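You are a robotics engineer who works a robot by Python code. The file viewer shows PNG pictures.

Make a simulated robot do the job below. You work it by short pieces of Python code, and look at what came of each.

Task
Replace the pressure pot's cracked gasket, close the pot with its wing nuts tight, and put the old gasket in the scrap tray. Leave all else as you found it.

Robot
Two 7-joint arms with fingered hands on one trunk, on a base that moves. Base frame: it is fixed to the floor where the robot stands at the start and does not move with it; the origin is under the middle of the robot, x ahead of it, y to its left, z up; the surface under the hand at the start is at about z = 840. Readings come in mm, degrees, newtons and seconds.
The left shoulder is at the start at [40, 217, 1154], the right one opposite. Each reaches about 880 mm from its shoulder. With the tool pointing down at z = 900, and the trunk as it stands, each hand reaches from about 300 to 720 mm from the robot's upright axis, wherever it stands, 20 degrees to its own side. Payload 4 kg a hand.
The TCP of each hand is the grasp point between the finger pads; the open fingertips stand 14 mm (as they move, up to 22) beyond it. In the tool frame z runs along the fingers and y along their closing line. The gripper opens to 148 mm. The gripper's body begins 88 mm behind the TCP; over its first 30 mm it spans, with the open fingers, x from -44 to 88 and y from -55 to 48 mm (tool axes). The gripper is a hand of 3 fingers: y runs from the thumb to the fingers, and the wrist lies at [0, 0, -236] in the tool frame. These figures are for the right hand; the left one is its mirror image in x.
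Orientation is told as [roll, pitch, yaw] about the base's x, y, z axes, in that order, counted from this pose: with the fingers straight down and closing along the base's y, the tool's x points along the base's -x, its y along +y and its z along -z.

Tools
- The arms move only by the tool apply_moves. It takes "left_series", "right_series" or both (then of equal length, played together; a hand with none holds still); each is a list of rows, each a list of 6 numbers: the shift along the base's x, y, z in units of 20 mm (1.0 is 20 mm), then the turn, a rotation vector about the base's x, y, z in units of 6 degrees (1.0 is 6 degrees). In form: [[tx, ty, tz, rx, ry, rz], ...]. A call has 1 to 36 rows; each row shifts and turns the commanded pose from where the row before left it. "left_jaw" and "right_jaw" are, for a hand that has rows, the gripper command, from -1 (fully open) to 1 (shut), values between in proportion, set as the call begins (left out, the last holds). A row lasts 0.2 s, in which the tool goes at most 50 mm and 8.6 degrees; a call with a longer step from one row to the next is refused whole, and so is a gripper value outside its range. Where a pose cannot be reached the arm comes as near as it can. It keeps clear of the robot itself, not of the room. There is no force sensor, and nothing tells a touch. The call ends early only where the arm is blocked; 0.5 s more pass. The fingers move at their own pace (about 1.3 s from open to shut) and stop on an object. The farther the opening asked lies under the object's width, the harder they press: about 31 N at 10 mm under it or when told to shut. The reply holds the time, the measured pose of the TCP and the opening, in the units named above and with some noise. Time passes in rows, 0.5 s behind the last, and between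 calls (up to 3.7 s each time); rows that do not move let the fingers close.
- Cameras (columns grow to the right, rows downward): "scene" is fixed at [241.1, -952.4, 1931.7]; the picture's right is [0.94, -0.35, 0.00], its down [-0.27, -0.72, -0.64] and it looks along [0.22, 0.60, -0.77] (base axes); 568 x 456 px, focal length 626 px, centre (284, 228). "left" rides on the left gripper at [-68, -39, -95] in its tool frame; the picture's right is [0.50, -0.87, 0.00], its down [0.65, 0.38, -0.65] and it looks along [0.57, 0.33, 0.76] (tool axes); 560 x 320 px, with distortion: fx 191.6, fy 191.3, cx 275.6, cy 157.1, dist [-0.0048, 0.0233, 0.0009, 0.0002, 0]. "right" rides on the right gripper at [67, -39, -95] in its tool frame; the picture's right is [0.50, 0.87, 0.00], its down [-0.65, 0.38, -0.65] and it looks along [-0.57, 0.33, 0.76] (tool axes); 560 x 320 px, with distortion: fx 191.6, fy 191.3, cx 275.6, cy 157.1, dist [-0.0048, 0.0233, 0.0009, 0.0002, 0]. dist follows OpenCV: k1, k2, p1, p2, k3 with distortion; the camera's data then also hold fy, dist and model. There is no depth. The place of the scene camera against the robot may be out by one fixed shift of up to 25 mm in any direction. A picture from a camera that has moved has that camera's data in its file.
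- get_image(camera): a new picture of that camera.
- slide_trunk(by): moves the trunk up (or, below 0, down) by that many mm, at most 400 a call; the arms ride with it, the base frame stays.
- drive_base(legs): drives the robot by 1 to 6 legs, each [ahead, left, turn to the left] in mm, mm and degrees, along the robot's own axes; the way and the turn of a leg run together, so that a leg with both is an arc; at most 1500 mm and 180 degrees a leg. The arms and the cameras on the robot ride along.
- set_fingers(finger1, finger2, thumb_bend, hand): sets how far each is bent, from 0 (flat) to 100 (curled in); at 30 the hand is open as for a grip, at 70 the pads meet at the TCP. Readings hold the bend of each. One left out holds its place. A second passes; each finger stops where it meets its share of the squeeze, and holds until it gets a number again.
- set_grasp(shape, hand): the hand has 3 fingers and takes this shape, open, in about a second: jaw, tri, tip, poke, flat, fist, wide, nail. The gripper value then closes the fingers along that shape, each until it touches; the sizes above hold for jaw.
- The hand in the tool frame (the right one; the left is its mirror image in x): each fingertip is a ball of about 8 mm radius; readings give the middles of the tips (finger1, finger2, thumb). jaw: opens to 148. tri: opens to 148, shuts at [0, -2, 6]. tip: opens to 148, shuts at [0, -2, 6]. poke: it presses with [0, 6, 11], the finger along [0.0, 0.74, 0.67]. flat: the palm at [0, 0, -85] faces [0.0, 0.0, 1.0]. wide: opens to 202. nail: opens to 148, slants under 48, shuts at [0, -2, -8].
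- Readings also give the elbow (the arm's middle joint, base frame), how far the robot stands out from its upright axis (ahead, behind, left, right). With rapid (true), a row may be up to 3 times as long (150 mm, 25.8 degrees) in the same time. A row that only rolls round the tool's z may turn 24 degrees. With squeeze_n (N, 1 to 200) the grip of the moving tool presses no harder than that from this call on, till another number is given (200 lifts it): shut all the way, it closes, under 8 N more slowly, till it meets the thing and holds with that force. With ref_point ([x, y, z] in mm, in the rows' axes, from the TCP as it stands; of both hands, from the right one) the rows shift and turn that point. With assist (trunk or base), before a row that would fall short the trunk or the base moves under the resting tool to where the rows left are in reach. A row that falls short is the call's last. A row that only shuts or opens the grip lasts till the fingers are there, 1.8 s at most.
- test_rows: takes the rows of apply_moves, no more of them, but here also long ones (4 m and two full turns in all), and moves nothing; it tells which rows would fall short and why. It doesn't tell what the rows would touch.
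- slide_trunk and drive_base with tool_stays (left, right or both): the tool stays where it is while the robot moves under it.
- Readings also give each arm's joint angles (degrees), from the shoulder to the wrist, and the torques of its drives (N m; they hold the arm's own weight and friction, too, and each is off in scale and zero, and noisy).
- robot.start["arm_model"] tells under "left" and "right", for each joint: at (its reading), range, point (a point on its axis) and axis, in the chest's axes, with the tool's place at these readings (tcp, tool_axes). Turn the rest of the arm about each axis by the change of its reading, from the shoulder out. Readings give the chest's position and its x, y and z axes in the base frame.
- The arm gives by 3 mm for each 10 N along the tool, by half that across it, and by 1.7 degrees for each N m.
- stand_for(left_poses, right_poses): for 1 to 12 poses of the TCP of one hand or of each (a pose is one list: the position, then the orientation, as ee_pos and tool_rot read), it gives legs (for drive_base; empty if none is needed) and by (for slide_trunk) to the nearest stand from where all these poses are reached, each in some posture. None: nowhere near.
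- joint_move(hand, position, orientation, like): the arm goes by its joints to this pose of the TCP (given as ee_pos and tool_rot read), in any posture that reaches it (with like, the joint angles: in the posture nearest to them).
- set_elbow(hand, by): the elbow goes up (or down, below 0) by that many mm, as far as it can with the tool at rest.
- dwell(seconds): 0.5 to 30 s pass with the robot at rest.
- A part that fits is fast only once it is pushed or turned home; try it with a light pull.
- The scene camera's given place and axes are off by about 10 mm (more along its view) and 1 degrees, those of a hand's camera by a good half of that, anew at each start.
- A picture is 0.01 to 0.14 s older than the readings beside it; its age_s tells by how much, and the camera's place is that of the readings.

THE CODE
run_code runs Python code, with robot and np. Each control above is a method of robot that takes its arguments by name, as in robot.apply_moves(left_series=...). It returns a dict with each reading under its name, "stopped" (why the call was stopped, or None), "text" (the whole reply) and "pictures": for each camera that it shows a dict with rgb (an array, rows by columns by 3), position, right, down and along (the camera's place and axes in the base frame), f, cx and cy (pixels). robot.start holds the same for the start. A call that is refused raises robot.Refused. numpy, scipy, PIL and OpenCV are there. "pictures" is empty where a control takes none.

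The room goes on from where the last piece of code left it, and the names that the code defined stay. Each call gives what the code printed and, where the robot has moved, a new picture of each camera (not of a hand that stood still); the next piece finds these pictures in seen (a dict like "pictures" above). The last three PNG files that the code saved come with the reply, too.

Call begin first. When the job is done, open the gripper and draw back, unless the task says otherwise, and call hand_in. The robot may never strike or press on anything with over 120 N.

Request:
begin()

```text
The code runs in /workdir/runs/start0.
t: 0.0
left_ee_pos: [501.8, 136.9, 1151.3]
left_tool_rot: [-0.1, 0.0, 0.1]
left_grip_width: 147.9
left_shape: jaw
left_bend: [30.0, 30.0, 30.0]
left_fingertips: [[-71.8, 40.9, 5.4], [71.0, 41.0, 6.3], [0.0, -82.0, 5.3]]
left_joint angles: [121.4, 26.8, -97.0, 84.6, -106.3, 124.2, -74.8]
left_joint torques: [15.43, -0.82, 5.37, -1.79, -0.12, 0.08, -0.18]
left_elbow: [330.2, 355.5, 1327.5]
right_ee_pos: [421.9, -162.8, 1103.4]
right_tool_rot: [-0.1, 0.1, -0.1]
right_grip_width: 148.0
right_shape: jaw
right_bend: [30.0, 30.0, 30.0]
right_fingertips: [[71.6, 41.1, 6.2], [-70.9, 40.8, 5.5], [0.4, -81.5, 6.1]]
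right_joint angles: [107.3, 37.2, -77.1, 110.1, -118.9, 135.3, 117.0]
right_joint torques: [13.98, -1.99, 6.21, -1.99, 0.25, 0.19, 0.12]
right_elbow: [329.1, -416.3, 1253.3]
trunk travel left (down, up): [-325.0, 181.0]
robot x, y, heading: [0.5, 2.3, 0.0]
stands out: [597.0, 276.0, 425.0, 483.0]
chest position: [5.5, -0.3, 1153.1]
chest axes: [[1.0, 0.0, -0.0046], [0.0, 1.0, 0.0003], [0.0046, -0.0003, 1.0]]
at 0 s; pictures: scene, right, left
```

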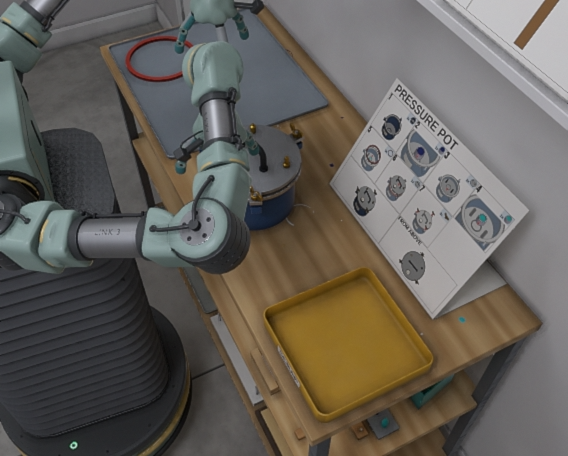

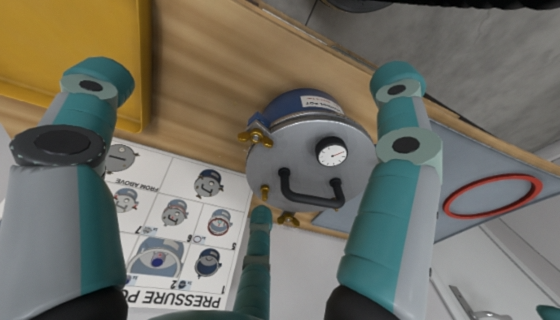

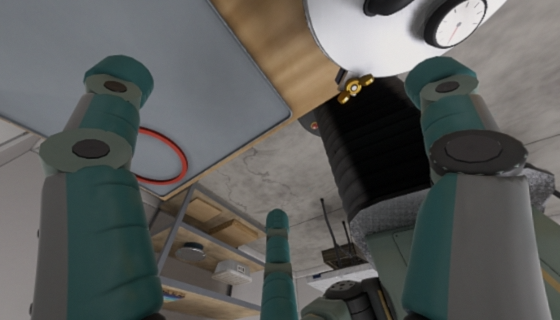

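```python
import numpy as np, cv2
from PIL import Image
st=robot.start
print(st.keys())
for k,v in st['pictures'].items():
    print(k,{a:b for a,b in v.items() if a!='rgb'})
print(st['arm_model'])
def save(img,name,s=2,box=None):
    if isinstance(img,dict): img=img['rgb']
    im=Image.fromarray(np.asarray(img).astype(np.uint8))
    if box: im=im.crop(box)
    im=im.resize((int(im.width*s),int(im.height*s)),Image.LANCZOS)
    im.save(name)
save(st['pictures']['scene'],'a.png',5,(320,70,540,330))
save(st['pictures']['right'],'b.png',3)
save(st['pictures']['scene'],'c.png',2.5)
```

```text
dict_keys(['stopped', 'text', 't', 'left_ee_pos', 'left_tool_rot', 'left_grip_width', 'left_shape', 'left_bend', 'left_fingertips', 'left_joint angles', 'left_joint torques', 'left_elbow', 'right_ee_pos', 'right_tool_rot', 'right_grip_width', 'right_shape', 'right_bend', 'right_fingertips', 'right_joint angles', 'right_joint torques', 'right_elbow', 'trunk travel left (down, up)', 'robot x, y, heading', 'stands out', 'chest position', 'chest axes', 'pictures', 'arm_model'])
scene {'position': array([ 241.1, -952.4, 1931.7]), 'right': array([ 0.9383, -0.3458,  0.    ]), 'down': array([-0.2659, -0.7215, -0.6394]), 'along': array([ 0.2211,  0.5999, -0.7689]), 'f': 626.4, 'cx': 284.0, 'cy': 228.0, 'age_s': 0.045}
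right {'position': array([ 353.8, -203.7, 1197.6]), 'right': array([-0.5017,  0.865 ,  0.0016]), 'down': array([0.6552, 0.3788, 0.6535]), 'along': array([ 0.5647,  0.3289, -0.7569]), 'f': 191.6, 'cx': 275.6, 'cy': 157.1, 'fy': 191.3, 'dist': array([-0.0048,  0.0233,  0.0009,  0.0002,  0.    ]), 'model': 'radial', 'age_s': 0.022}
left {'position': array([ 570.4,   98.2, 1246.5]), 'right': array([-0.4974, -0.8675,  0.0016]), 'down': array([-0.6559,  0.3772,  0.6538]), 'along': array([-0.5678,  0.3241, -0.7566]), 'f': 191.6, 'cx': 275.6, 'cy': 157.1, 'fy': 191.3, 'dist': array([-0.0048,  0.0233,  0.0009,  0.0002,  0.    ]), 'model': 'radial', 'age_s': 0.051}
{'left': {'at': [121.41, 26.78, -96.96, 84.6, -106.28, 124.16, -74.82], 'range': [[-66.0, 170.0], [-23.0, 147.0], [-147.0, 147.0], [2.0, 144.0], [-164.0, 164.0], [-164.0, 164.0], [-172.0, 172.0]], 'point': [[34.7, 146.7, 0.9], [34.7, 216.9, 0.9], [117.9, 266.3, 52.3], [325.5, 354.9, 176.1], [392.6, 296.2, 205.3], [489.7, 137.6, 238.5], [490.2, 137.6, 183.5]], 'axis': [[0.0, -1.0, 0.0003], [-0.5251, 0.0002, 0.851], [-0.7597, -0.4507, -0.4687], [0.4748, 0.108, -0.8735], [-0.5138, 0.8398, -0.1755], [0.2216, 0.8361, 0.5018], [-0.0085, 0.0003, 1.0]], 'slides': [False, False, False, False, False, False, False], 'tcp': [491.7, 137.5, 2.8], 'tool_axes': [[-1.0, -0.001, -0.0085], [-0.001, 1.0, -0.0003], [0.0085, -0.0003, -1.0]]}, 'right': {'at': [107.33, 37.22, -77.09, 110.1, -118.95, 135.29, 117.03], 'range': [[-66.0, 170.0], [-23.0, 147.0], [-147.0, 147.0], [2.0, 144.0], [-164.0, 164.0], [-164.0, 164.0], [-172.0, 172.0]], 'point': [[34.7, -146.1, 1.0], [34.7, -216.2, 1.0], [117.8, -282.5, 27.4], [326.8, -413.8, 100.8], [371.4, -339.6, 136.9], [409.8, -162.6, 190.6], [410.2, -162.6, 135.6]], 'axis': [[0.0, -1.0, 0.0003], [0.3023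, -0.0003, -0.9532], [0.7591, -0.6048, 0.2409], [-0.4235, -0.1777, 0.8883], [0.2034, 0.9369, 0.2844], [-0.3897, 0.7713, -0.5033], [0.008, 0.0, -1.0]], 'slides': [False, False, False, False, False, False, False], 'tcp': [411.7, -162.6, -45.0], 'tool_axes': [[-1.0, -0.0002, -0.008], [-0.0002, 1.0, 0.0], [0.008, 0.0, -1.0]]}}
at 0 s; pictures: a.png, b.png, c.png
```

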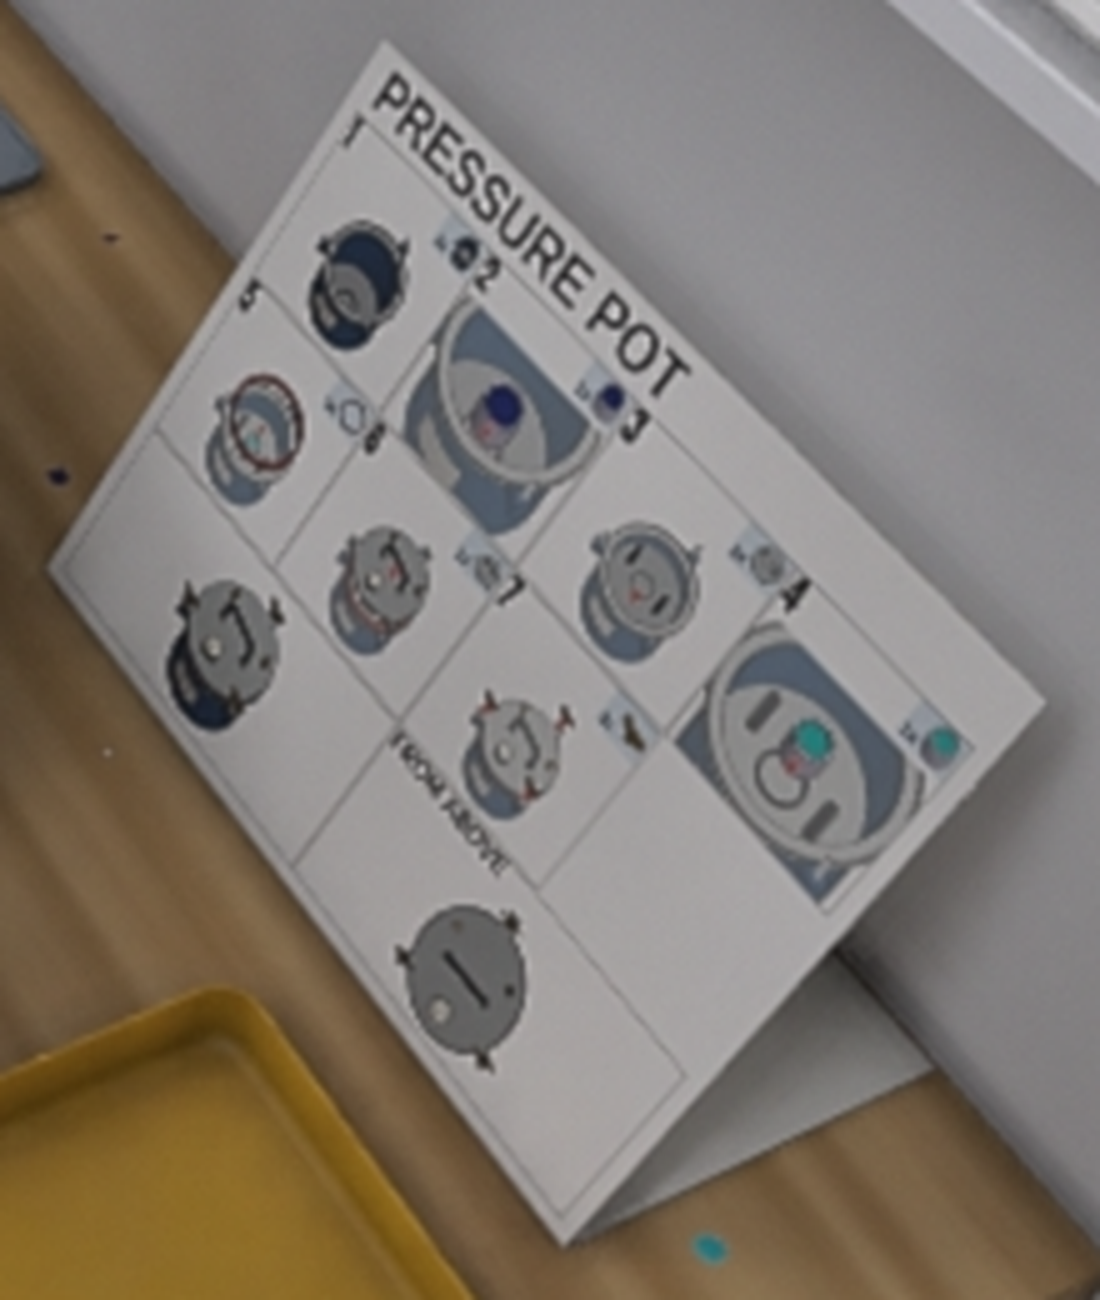

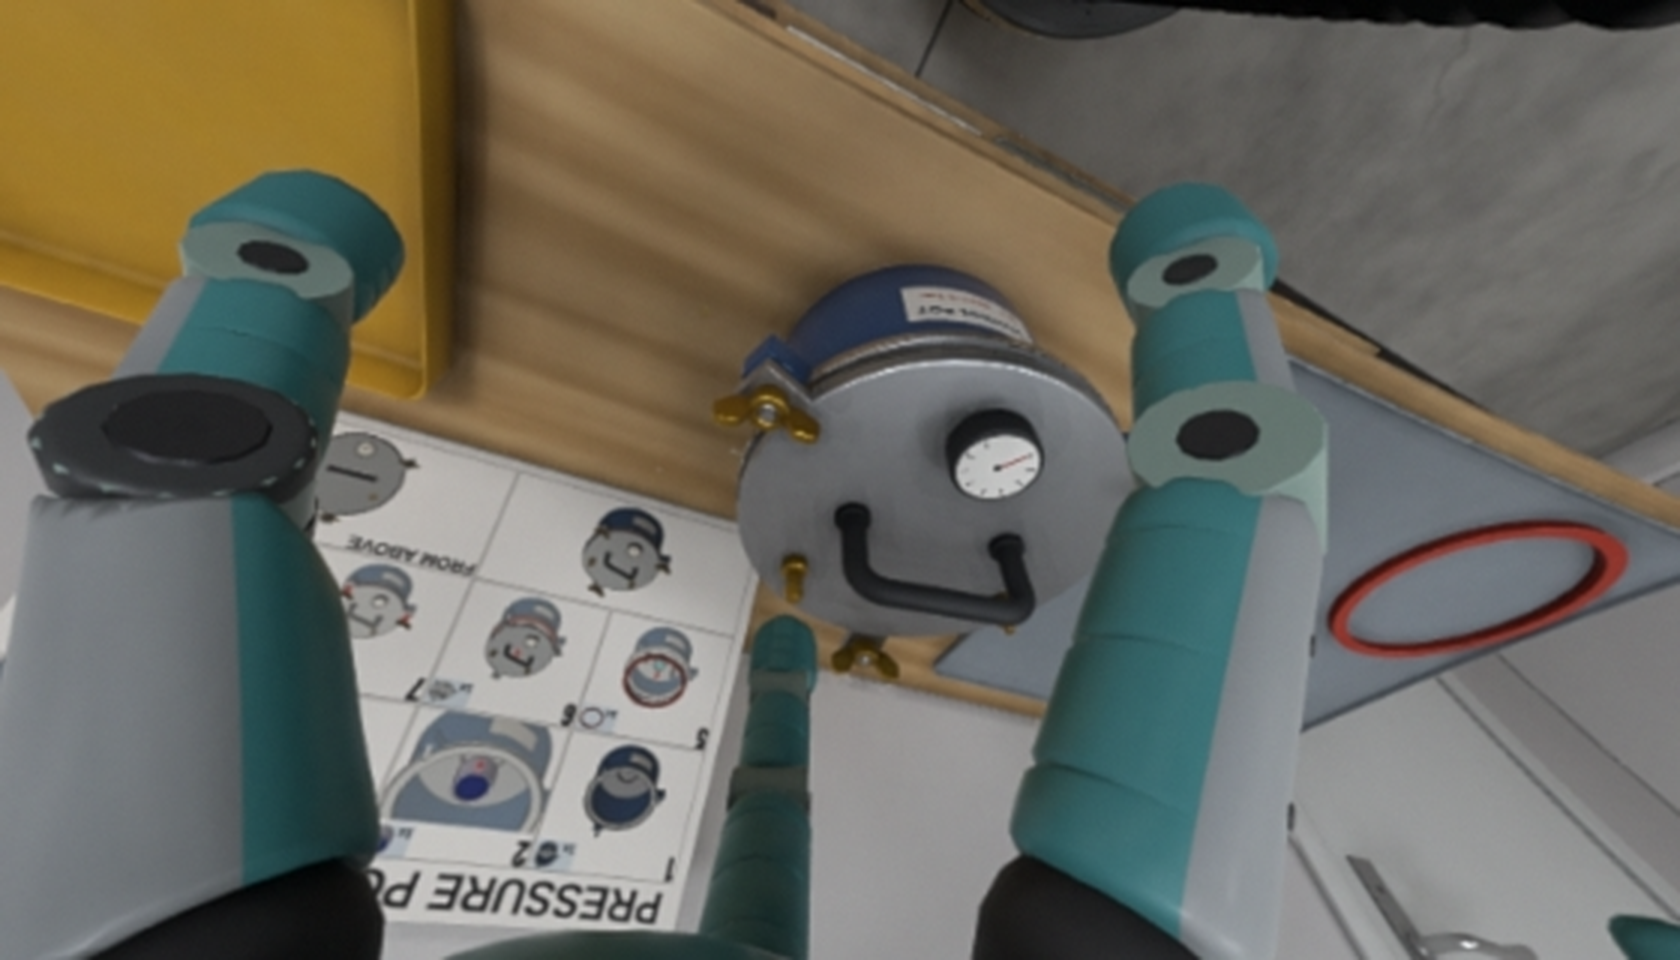

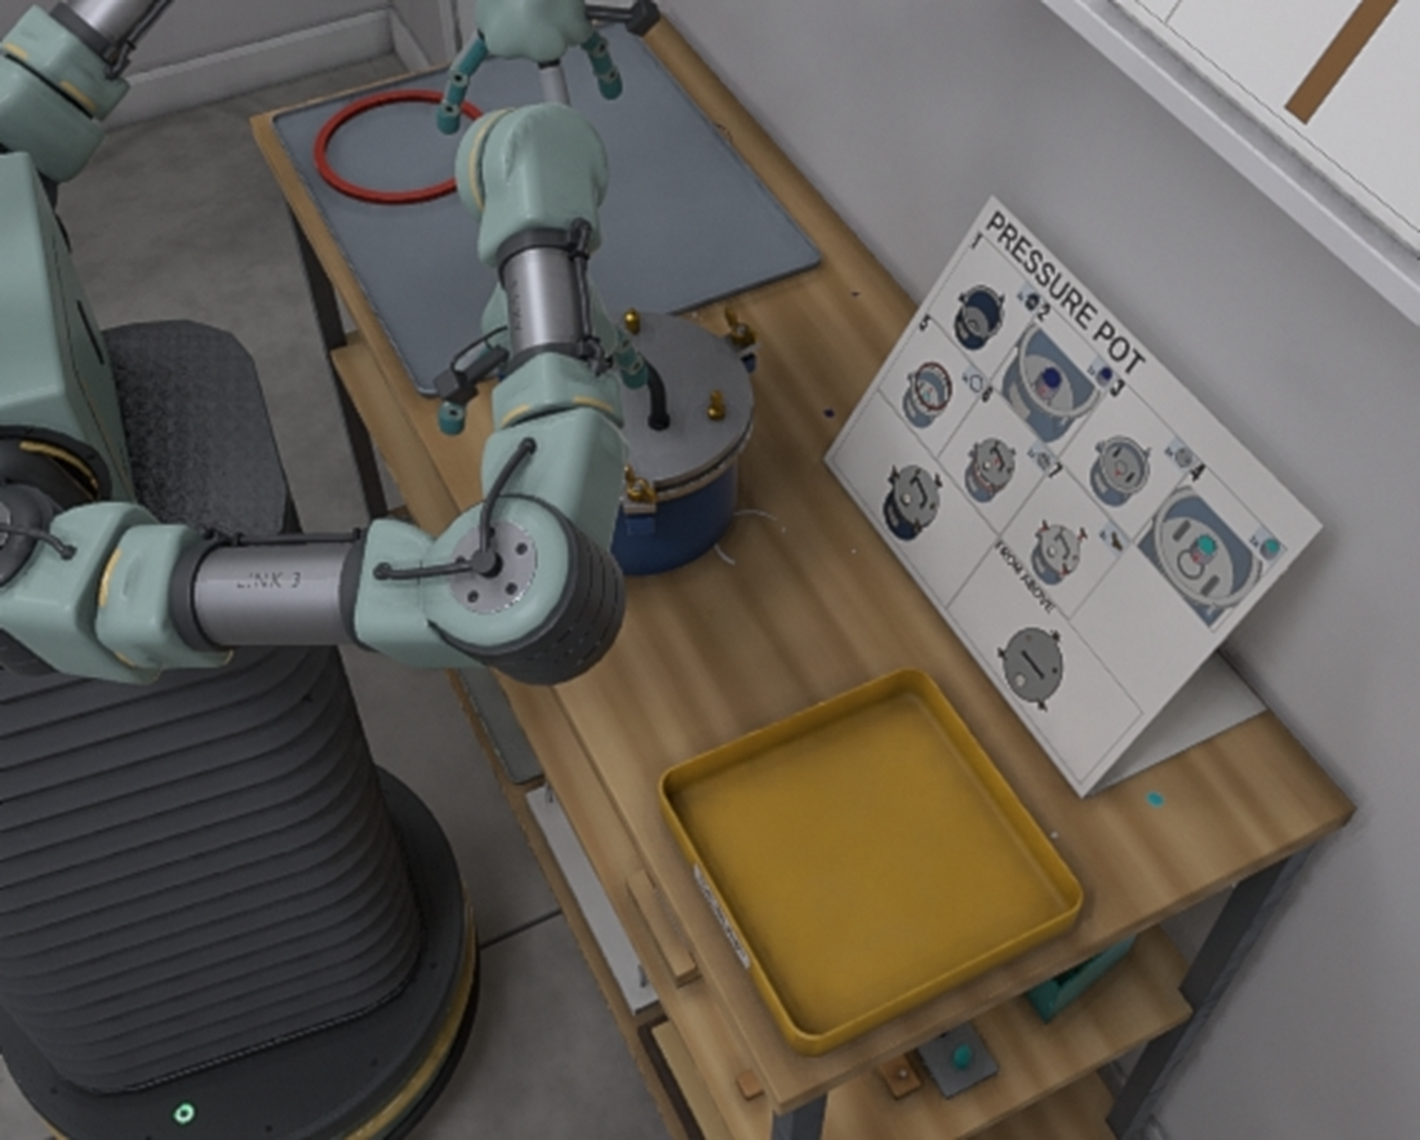

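```python
from scipy.spatial.transform import Rotation as Rot
np.set_printoptions(precision=1,suppress=True,linewidth=150)
R0=np.diag([-1.,1,-1])
def rpy2R(r): return Rot.from_euler('xyz',r,degrees=True).as_matrix()@R0
def R2rpy(R): return Rot.from_matrix(R@R0.T).as_euler('xyz',degrees=True)
def KD(c):
    K=np.array([[c['f'],0,c['cx']],[0,c.get('fy',c['f']),c['cy']],[0,0,1.]])
    return K,np.array(c.get('dist',np.zeros(5)),float)
def camR(c):
    M=np.array([c['right'],c['down'],c['along']]).T
    U,_,V=np.linalg.svd(M); return U@V
def ray(c,uv):
    K,D=KD(c)
    p=cv2.undistortPoints(np.array([[uv]],float),K,D)[0,0]
    d=camR(c)@np.array([p[0],p[1],1]); return np.array(c['position'],float),d/np.linalg.norm(d)
def onz(c,uv,z):
    o,d=ray(c,uv); return o+d*(z-o[2])/d[2]
def proj(c,P):
    K,D=KD(c); P=np.atleast_2d(np.array(P,float))
    Q=(P-c['position'])@camR(c)
    return cv2.projectPoints(Q,np.zeros(3),np.zeros(3),K,D)[0][:,0]
def tri(obs):
    A=np.zeros((3,3));b=np.zeros(3);rs=[]
    for c,uv in obs:
        o,d=ray(c,uv);M=np.eye(3)-np.outer(d,d);A+=M;b+=M@o;rs.append((o,M))
    p=np.linalg.solve(A,b); return p,np.array([np.linalg.norm(M@(p-o)) for o,M in rs])
P0=st['pictures']
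print('gauge',tri([(P0['right'],(332.7,155.7)),(P0['left'],(461,22))]))
print('nut A',tri([(P0['right'],(255.5,138)),(P0['scene'],(256,196))]))
print('nut far',tri([(P0['right'],(288.5,220)),(P0['scene'],(295,130))]))
print('fitting',tri([(P0['right'],(265,199)),(P0['scene'],(286,158))]))
for z in (960,980,1000,1020): print(z,onz(P0['left'],(355,88),z),onz(P0['right'],(255.5,138),z),onz(P0['right'],(288.5,220),z))
for n,uv in dict(ring=(160,58),tray1=(265,311),tray2=(366,268),tray3=(433,360),tray4=(324,420),mat1=(110,46),mat2=(328,105),mat3=(170,158),t1=(101,47),t2=(311,443),t3=(541,324),pl1=(331,184),pl2=(433,318)).items():
    print(n,onz(P0['scene'],uv,840))
save(P0['left'],'a.png',3)
```

```text
gauge (array([ 455.4,  -53.6, 1004.5]), array([3.2, 3.2]))
nut A (array([ 472.1, -159.7, 1030.6]), array([5.8, 5.8]))
nut far (array([ 614.6,  -14.7, 1021.4]), array([16.6, 16.6]))
fitting (array([ 560.5,  -95.8, 1036.4]), array([11.7, 11.7]))
960 [415.4  48.7 960. ] [ 513.3 -145.8  960. ] [680.9  20.6 960. ]
980 [426.2  52.1 980. ] [ 499.8 -150.7  980. ] [653.4   1.7 980. ]
1000 [ 437.    55.6 1000. ] [ 486.4 -155.6 1000. ] [ 625.8  -17.2 1000. ]
1020 [ 447.9   59.  1020. ] [ 473.  -160.4 1020. ] [ 598.3  -36.1 1020. ]
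ring [438.2 632.1 840. ]
tray1 [ 442.4 -294.   840. ]
tray2 [ 681.9 -266.7  840. ]
tray3 [ 710.2 -510.7  840. ]
tray4 [ 466.8 -548.8  840. ]
mat1 [311.7 743.  840. ]
mat2 [816.7 264.8 840. ]
mat3 [366.4 211.3 840. ]
t1 [285.6 747.1 840. ]
t2 [ 429.2 -579.7  840. ]
t3 [ 953.  -514.8  840. ]
pl1 [708.8 -10.5 840. ]
pl2 [ 756.1 -427.3  840. ]
at 0 s; pictures: a.png
```

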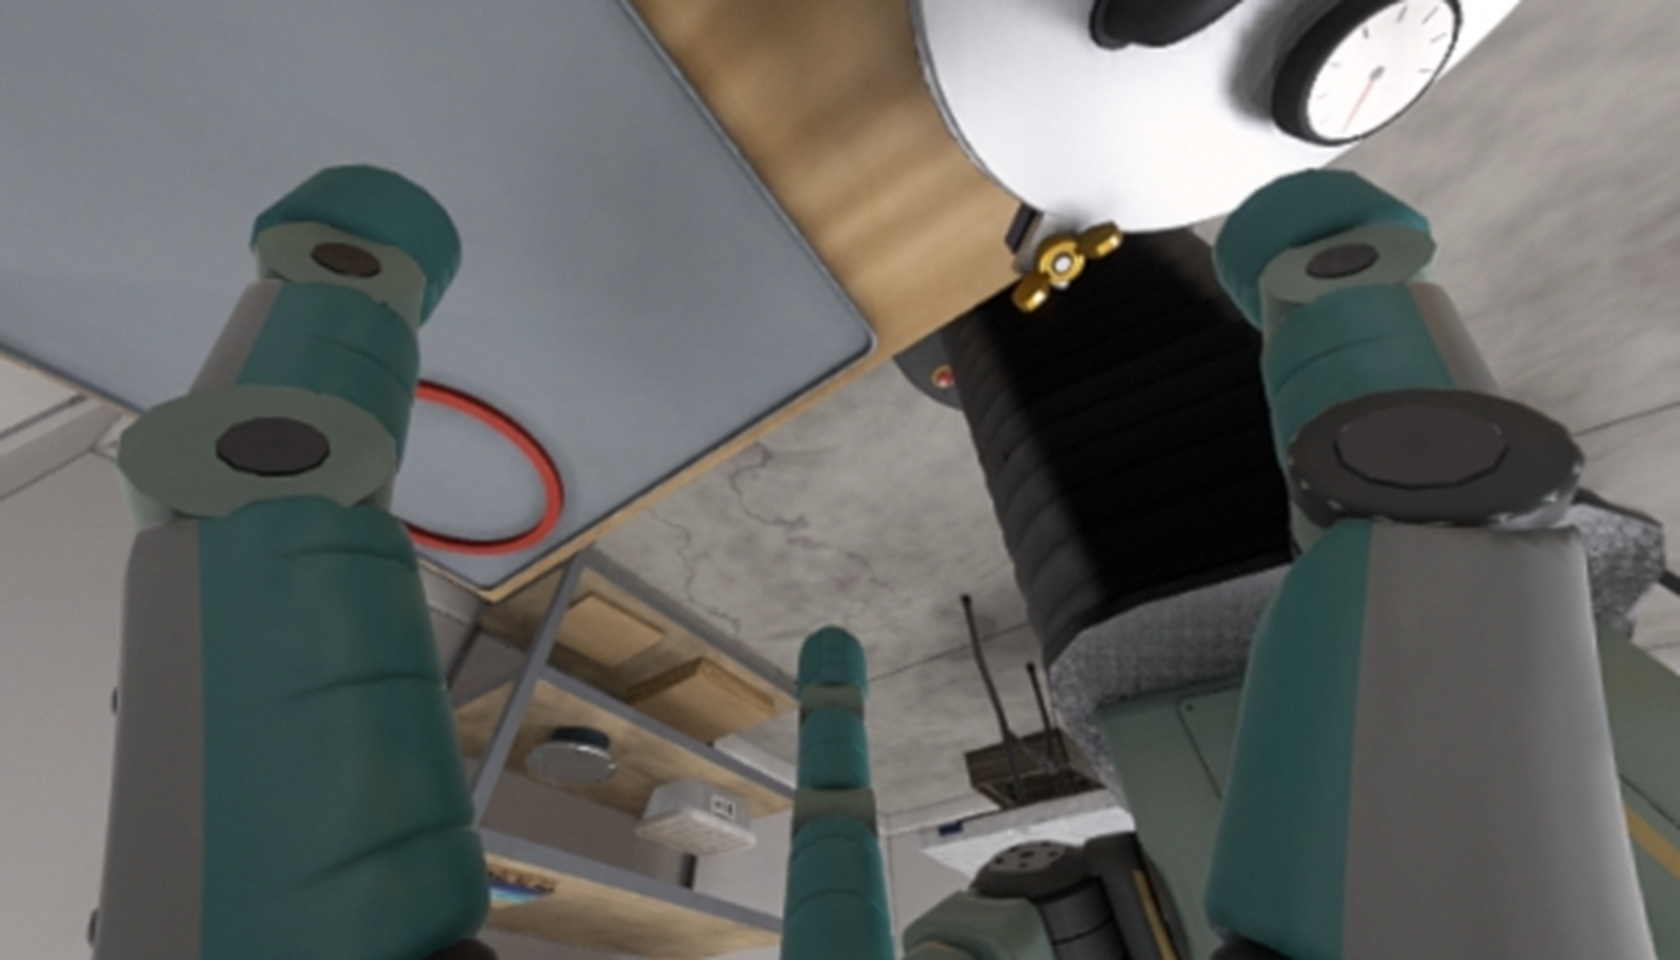

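```python
import time,pickle
S={'last':st}
CMD={h:[np.array(st[h+'_ee_pos'],float),rpy2R(st[h+'_tool_rot'])] for h in ('left','right')}
def upd(r):
    S['last']=r
    if r.get('stopped'): print('STOPPED:',r['stopped'])
    return r
def meas(h,r=None):
    r=r or S['last']; return np.array(r[h+'_ee_pos'],float),rpy2R(r[h+'_tool_rot'])
def sync(h=None):
    for k in ([h] if h else ['left','right']): CMD[k]=list(meas(k))
def show(h,r=None):
    r=r or S['last']
    print(h,'t',r['t'],'pos',r[h+'_ee_pos'],'rot',r[h+'_tool_rot'],'w',r[h+'_grip_width'],'bend',r[h+'_bend'],'q',r[h+'_joint angles'],'| cmd',CMD[h][0],R2rpy(CMD[h][1]))
def mkrows(p0,Ra,p1,Rb,v=30,w=7,n=None):
    d=np.array(p1,float)-p0; rv=Rot.from_matrix(Rb@Ra.T).as_rotvec(degrees=True)
    if n is None: n=max(1,int(np.ceil(max(np.linalg.norm(d)/v,np.linalg.norm(rv)/w))))
    return [list(np.r_[d/n/20,rv/n/6])]*n
def applyrows(h,rows):
    p,R=CMD[h]
    for r in rows:
        p=p+20*np.array(r[:3]); R=Rot.from_rotvec(6*np.array(r[3:]),degrees=True).as_matrix()@R
    CMD[h]=[p,R]
def run(h,rows,jaw=None,**kw):
    r=None
    for i in range(0,len(rows),36):
        part=[[float(x) for x in q] for q in rows[i:i+36]]
        a={h+'_series':part}
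        if jaw is not None: a[h+'_jaw']=jaw
        r=upd(robot.apply_moves(**a,**kw)); applyrows(h,part)
        if r.get('stopped'): 
            print(r['text'][:600]); sync(h); break
    return r
def asR(R,h):
    if R is None: return CMD[h][1]
    R=np.array(R,float)
    return rpy2R(R) if R.shape==(3,) else R
def go(h,p=None,R=None,v=30,w=7,jaw=None,n=None,**kw):
    p=CMD[h][0] if p is None else np.array(p,float)
    return run(h,mkrows(*CMD[h],p,asR(R,h),v,w,n),jaw,**kw)
def rel(h,d,**kw): return go(h,CMD[h][0]+np.array(d,float),**kw)
def test(h,p,R=None):
    rows=mkrows(*CMD[h],np.array(p,float),asR(R,h),45,8)[:36]
    r=robot.test_rows(**{h+'_series':[[float(x) for x in q] for q in rows]})
    return r['text'] if isinstance(r,dict) else r
VIEWS={}
def snap(cam,name=None):
    r=robot.get_image(camera=cam); c=r['pictures'][cam]
    if cam!='scene' and cam+'_ee_pos' in r: c['tp'],c['tR']=meas(cam,r)
    elif cam!='scene': c['tp'],c['tR']=meas(cam)
    c['cam']=cam
    if name: VIEWS[name]=c
    return c
r=robot.get_image(camera='right'); print(r.keys(), r['text'])
print(test('right',[420,-160,1130],[0,0,30]))
```

```text
dict_keys(['stopped', 'text', 'taken', 'pictures']) taken
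every row is in reach
right fingertips at the last pose, as now bent (base frame): [[337.0, -160.0, 1125.0], [460.0, -89.0, 1126.0], [460.0, -231.0, 1125.0]]
at 0 s; pictures: scene
```

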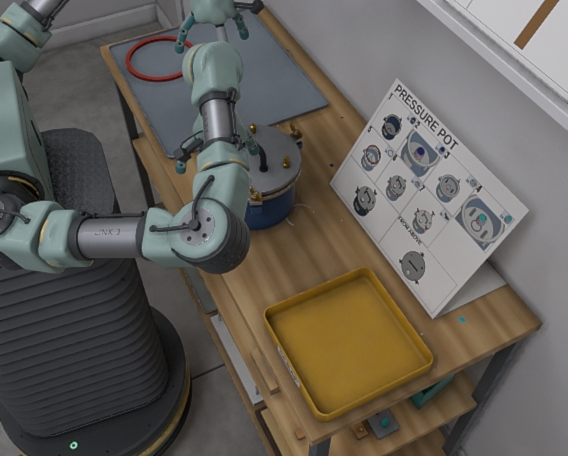

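```python
VIEWS['s0']=P0['scene']
for h in ('left','right'):
    c=dict(P0[h]); c['tp'],c['tR']=meas(h,st); c['cam']=h; VIEWS[h[0]+'0']=c
go('left',[480,260,1160]); show('left')
go('right',[430,-60,1120],[0,0,-30]); show('right'); c1=snap('right','r1')
go('right',[470,-150,1090],[0,0,0]); show('right'); c2=snap('right','r2')
go('right',[520,-130,1110],[0,0,50]); show('right'); c3=snap('right','r3')
save(c1,'a.png',3);save(c2,'b.png',3);save(c3,'c.png',3)
```

```text
left t 2.5 pos [479.3, 260.6, 1159.5] rot [-0.1, 0.1, 0.0] w 147.9 bend [30.0, 30.0, 30.0] q [128.1, 42.4, -104.0, 90.5, -107.7, 127.6, -87.8] | cmd [ 480.  260. 1160.] [-0.1  0.   0.1]
right t 4.5 pos [429.0, -58.1, 1120.2] rot [-0.3, 0.0, -29.8] w 148.0 bend [30.0, 30.0, 30.0] q [105.8, 20.1, -72.7, 100.2, -124.6, 140.1, 151.5] | cmd [ 430.  -60. 1120.] [  0.   0. -30.]
right t 6.2 pos [469.4, -148.7, 1091.8] rot [0.2, 0.3, 0.2] w 148.0 bend [30.0, 30.0, 30.0] q [107.1, 33.2, -81.7, 100.1, -120.3, 131.4, 112.1] | cmd [ 470. -150. 1090.] [0. 0. 0.]
right t 8.3 pos [519.0, -129.5, 1112.4] rot [0.0, 0.0, 49.9] w 148.0 bend [30.0, 30.0, 30.0] q [113.5, 26.2, -91.7, 84.6, -113.8, 125.2, 55.9] | cmd [ 520. -130. 1110.] [ 0.  0. 50.]
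at 8 s; pictures: scene, right, left, a.png, b.png, c.png
```

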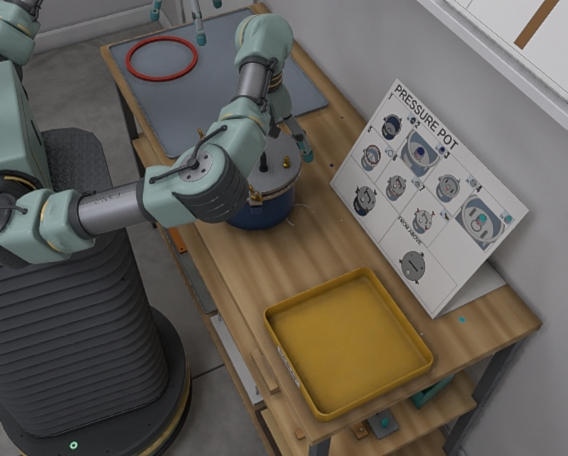

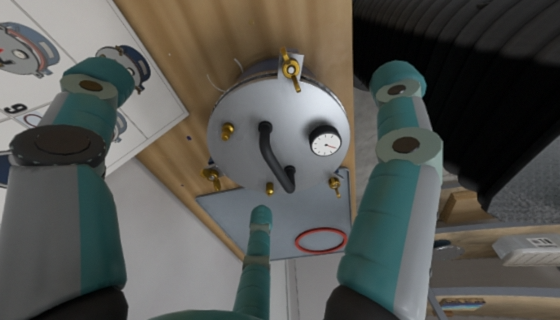

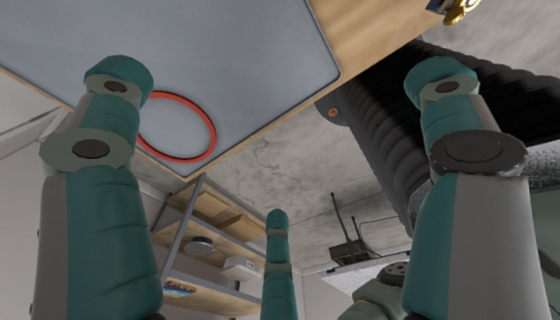

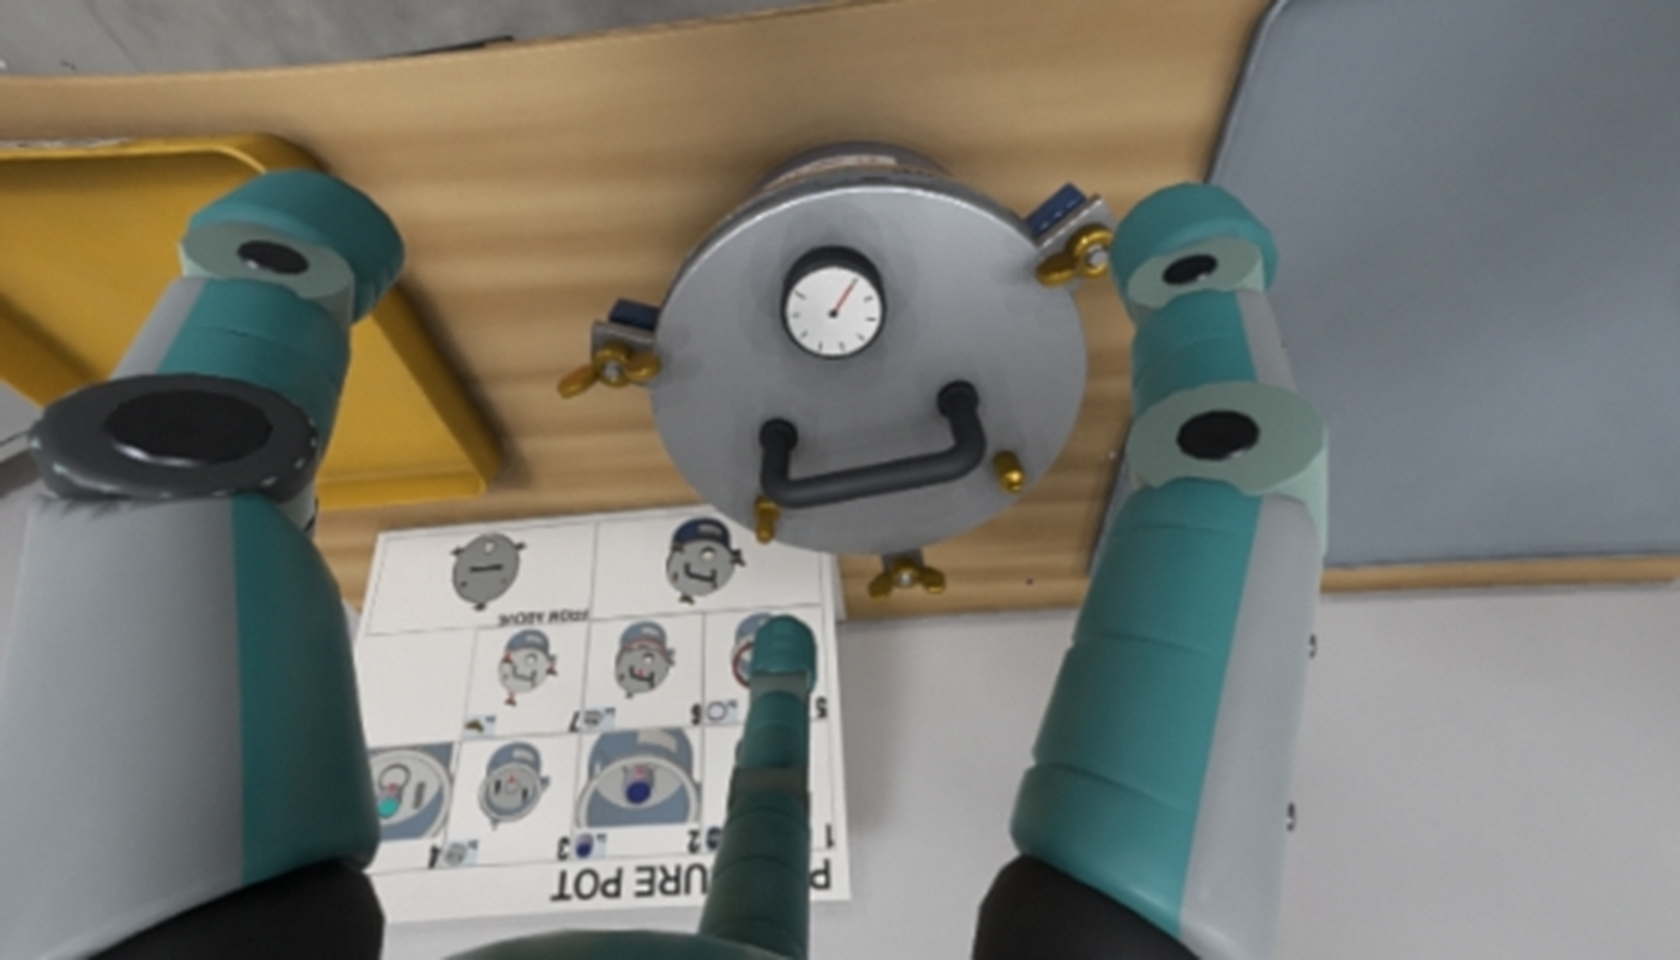

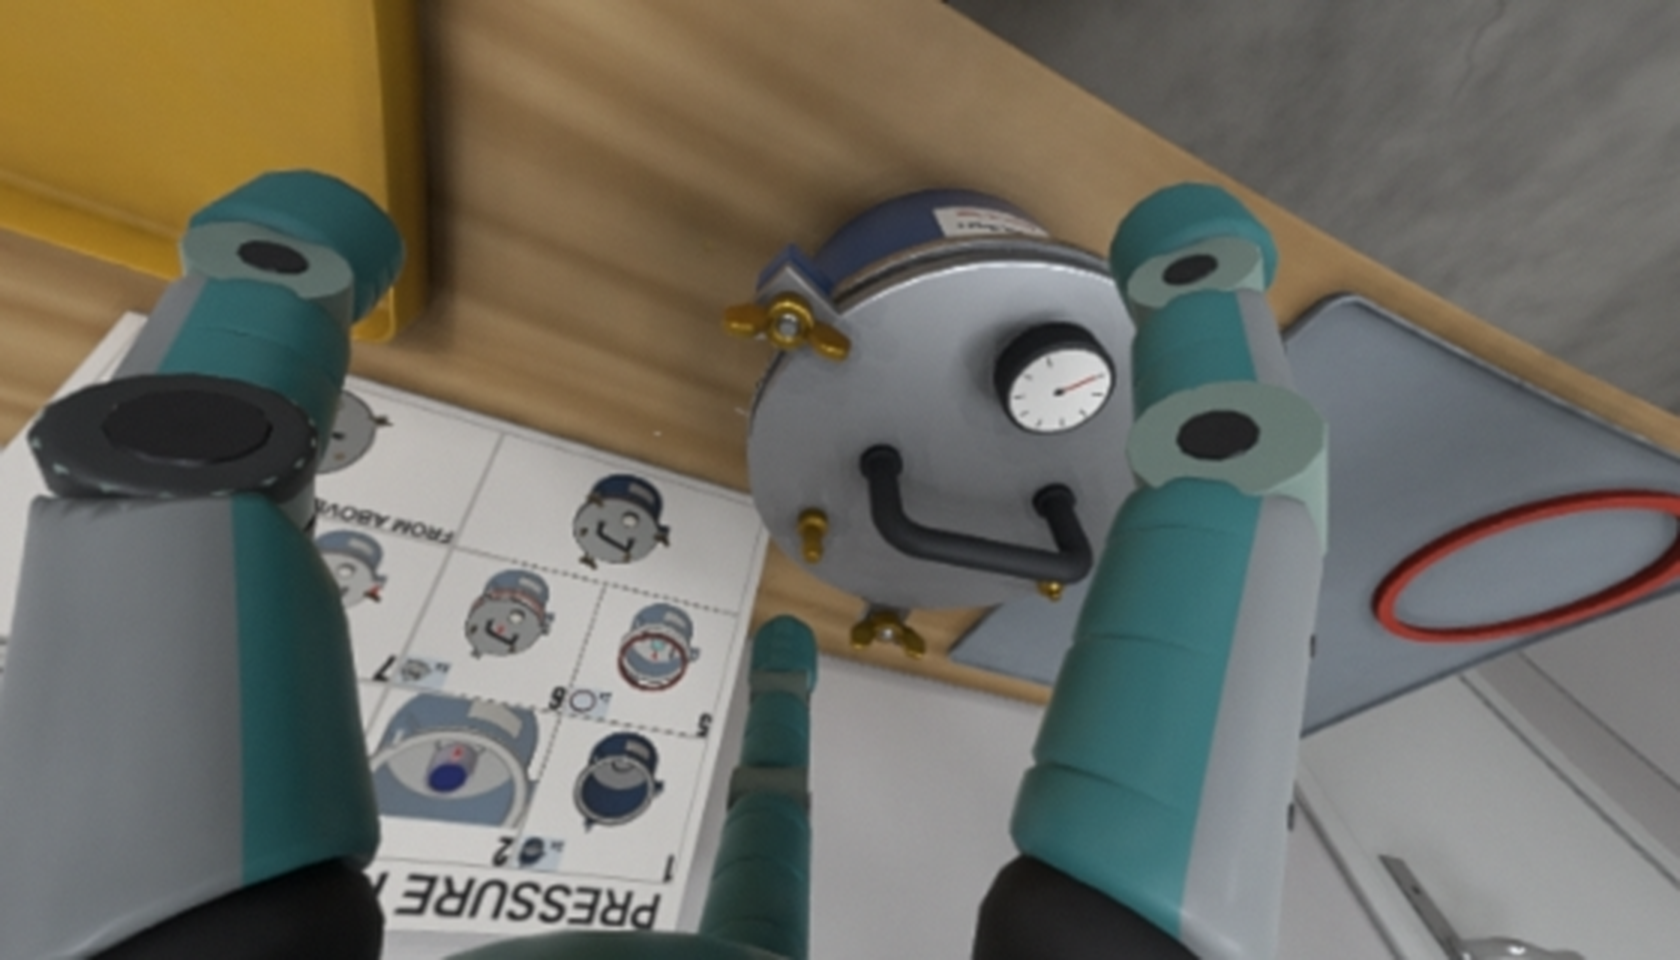

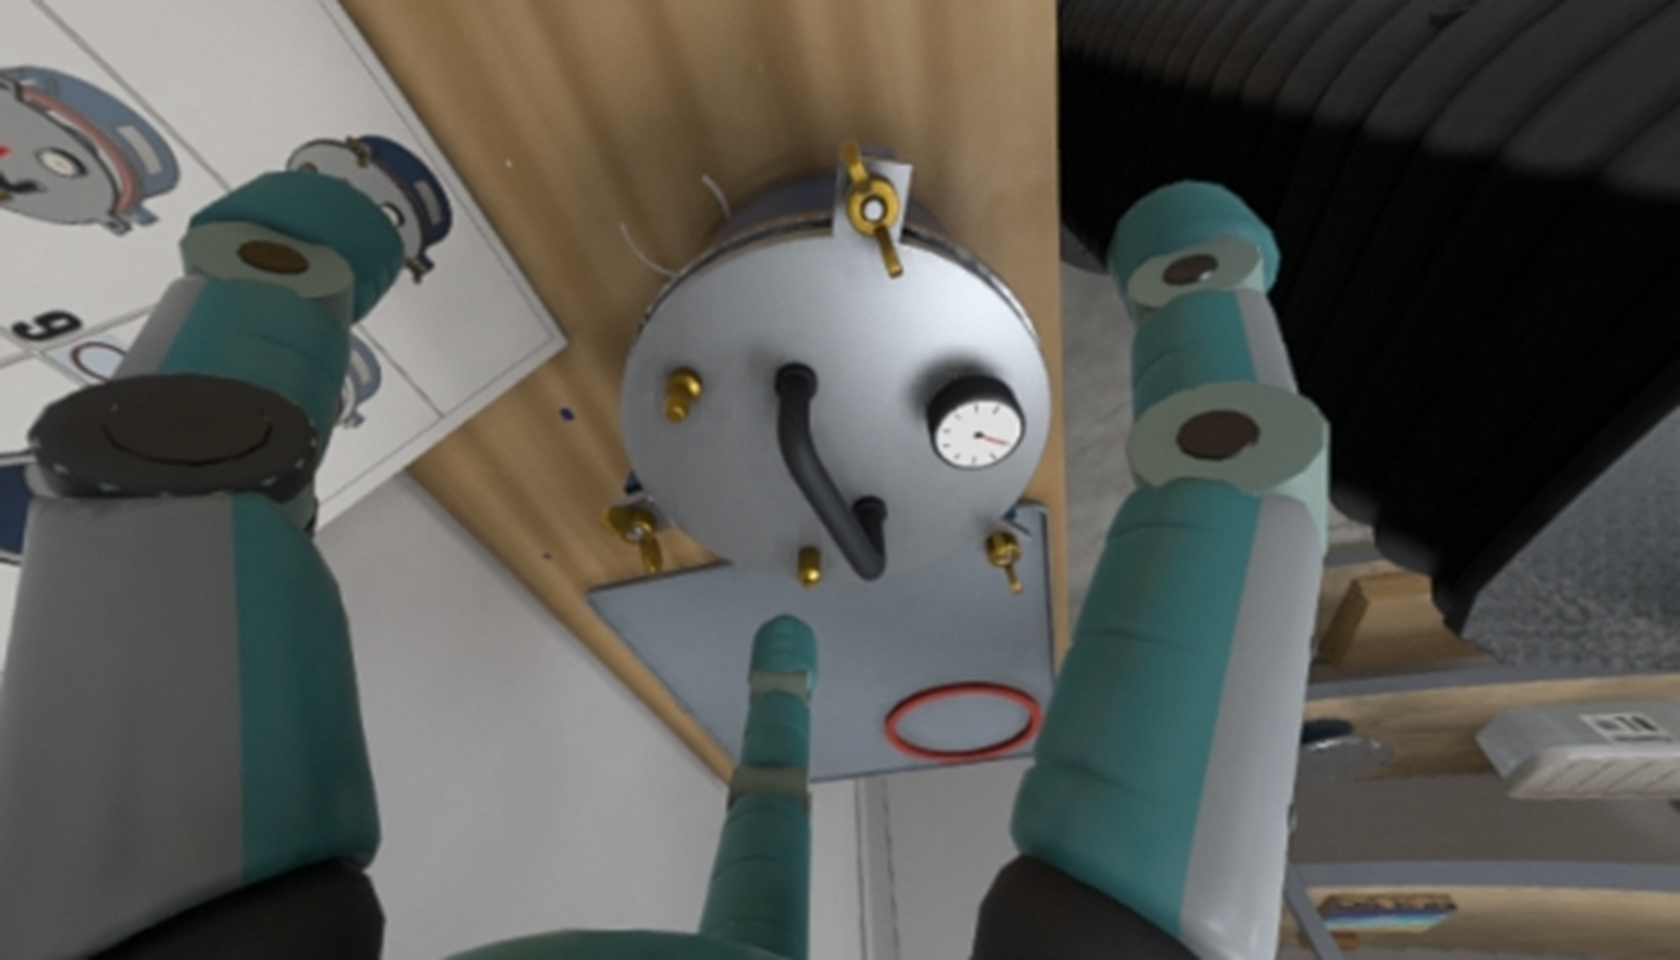

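```python
go('right',[480,-200,1075],[0,0,40]); show('right'); c1=snap('right','r4')
go('right',[440,-260,1075],[0,0,20]); 
go('right',[440,-260,1000],[0,0,20]); show('right'); c2=snap('right','r5')
go('right',[400,-250,960],[0,0,10]); show('right'); c3=snap('right','r6')
save(c1,'a.png',3);save(c2,'b.png',3);save(c3,'c.png',3)
```

```text
right t 9.7 pos [476.9, -198.1, 1076.1] rot [0.0, -0.2, 40.1] w 148.0 bend [30.0, 30.0, 30.0] q [110.2, 40.1, -89.7, 101.3, -115.5, 123.8, 69.5] | cmd [ 480. -200. 1075.] [ 0.  0. 40.]
right t 13.0 pos [438.7, -258.6, 1001.5] rot [0.1, -0.1, 20.1] w 148.0 bend [30.0, 30.0, 30.0] q [100.7, 52.9, -87.8, 114.6, -120.4, 119.4, 91.7] | cmd [ 440. -260. 1000.] [ 0.  0. 20.]
right t 13.9 pos [400.8, -247.7, 961.4] rot [0.1, -0.1, 10.0] w 148.0 bend [30.0, 30.0, 30.0] q [93.4, 55.0, -85.1, 124.8, -123.3, 116.8, 111.1] | cmd [ 400. -250.  960.] [ 0.  0. 10.]
at 14 s; pictures: scene, right, a.png, b.png, c.png
```

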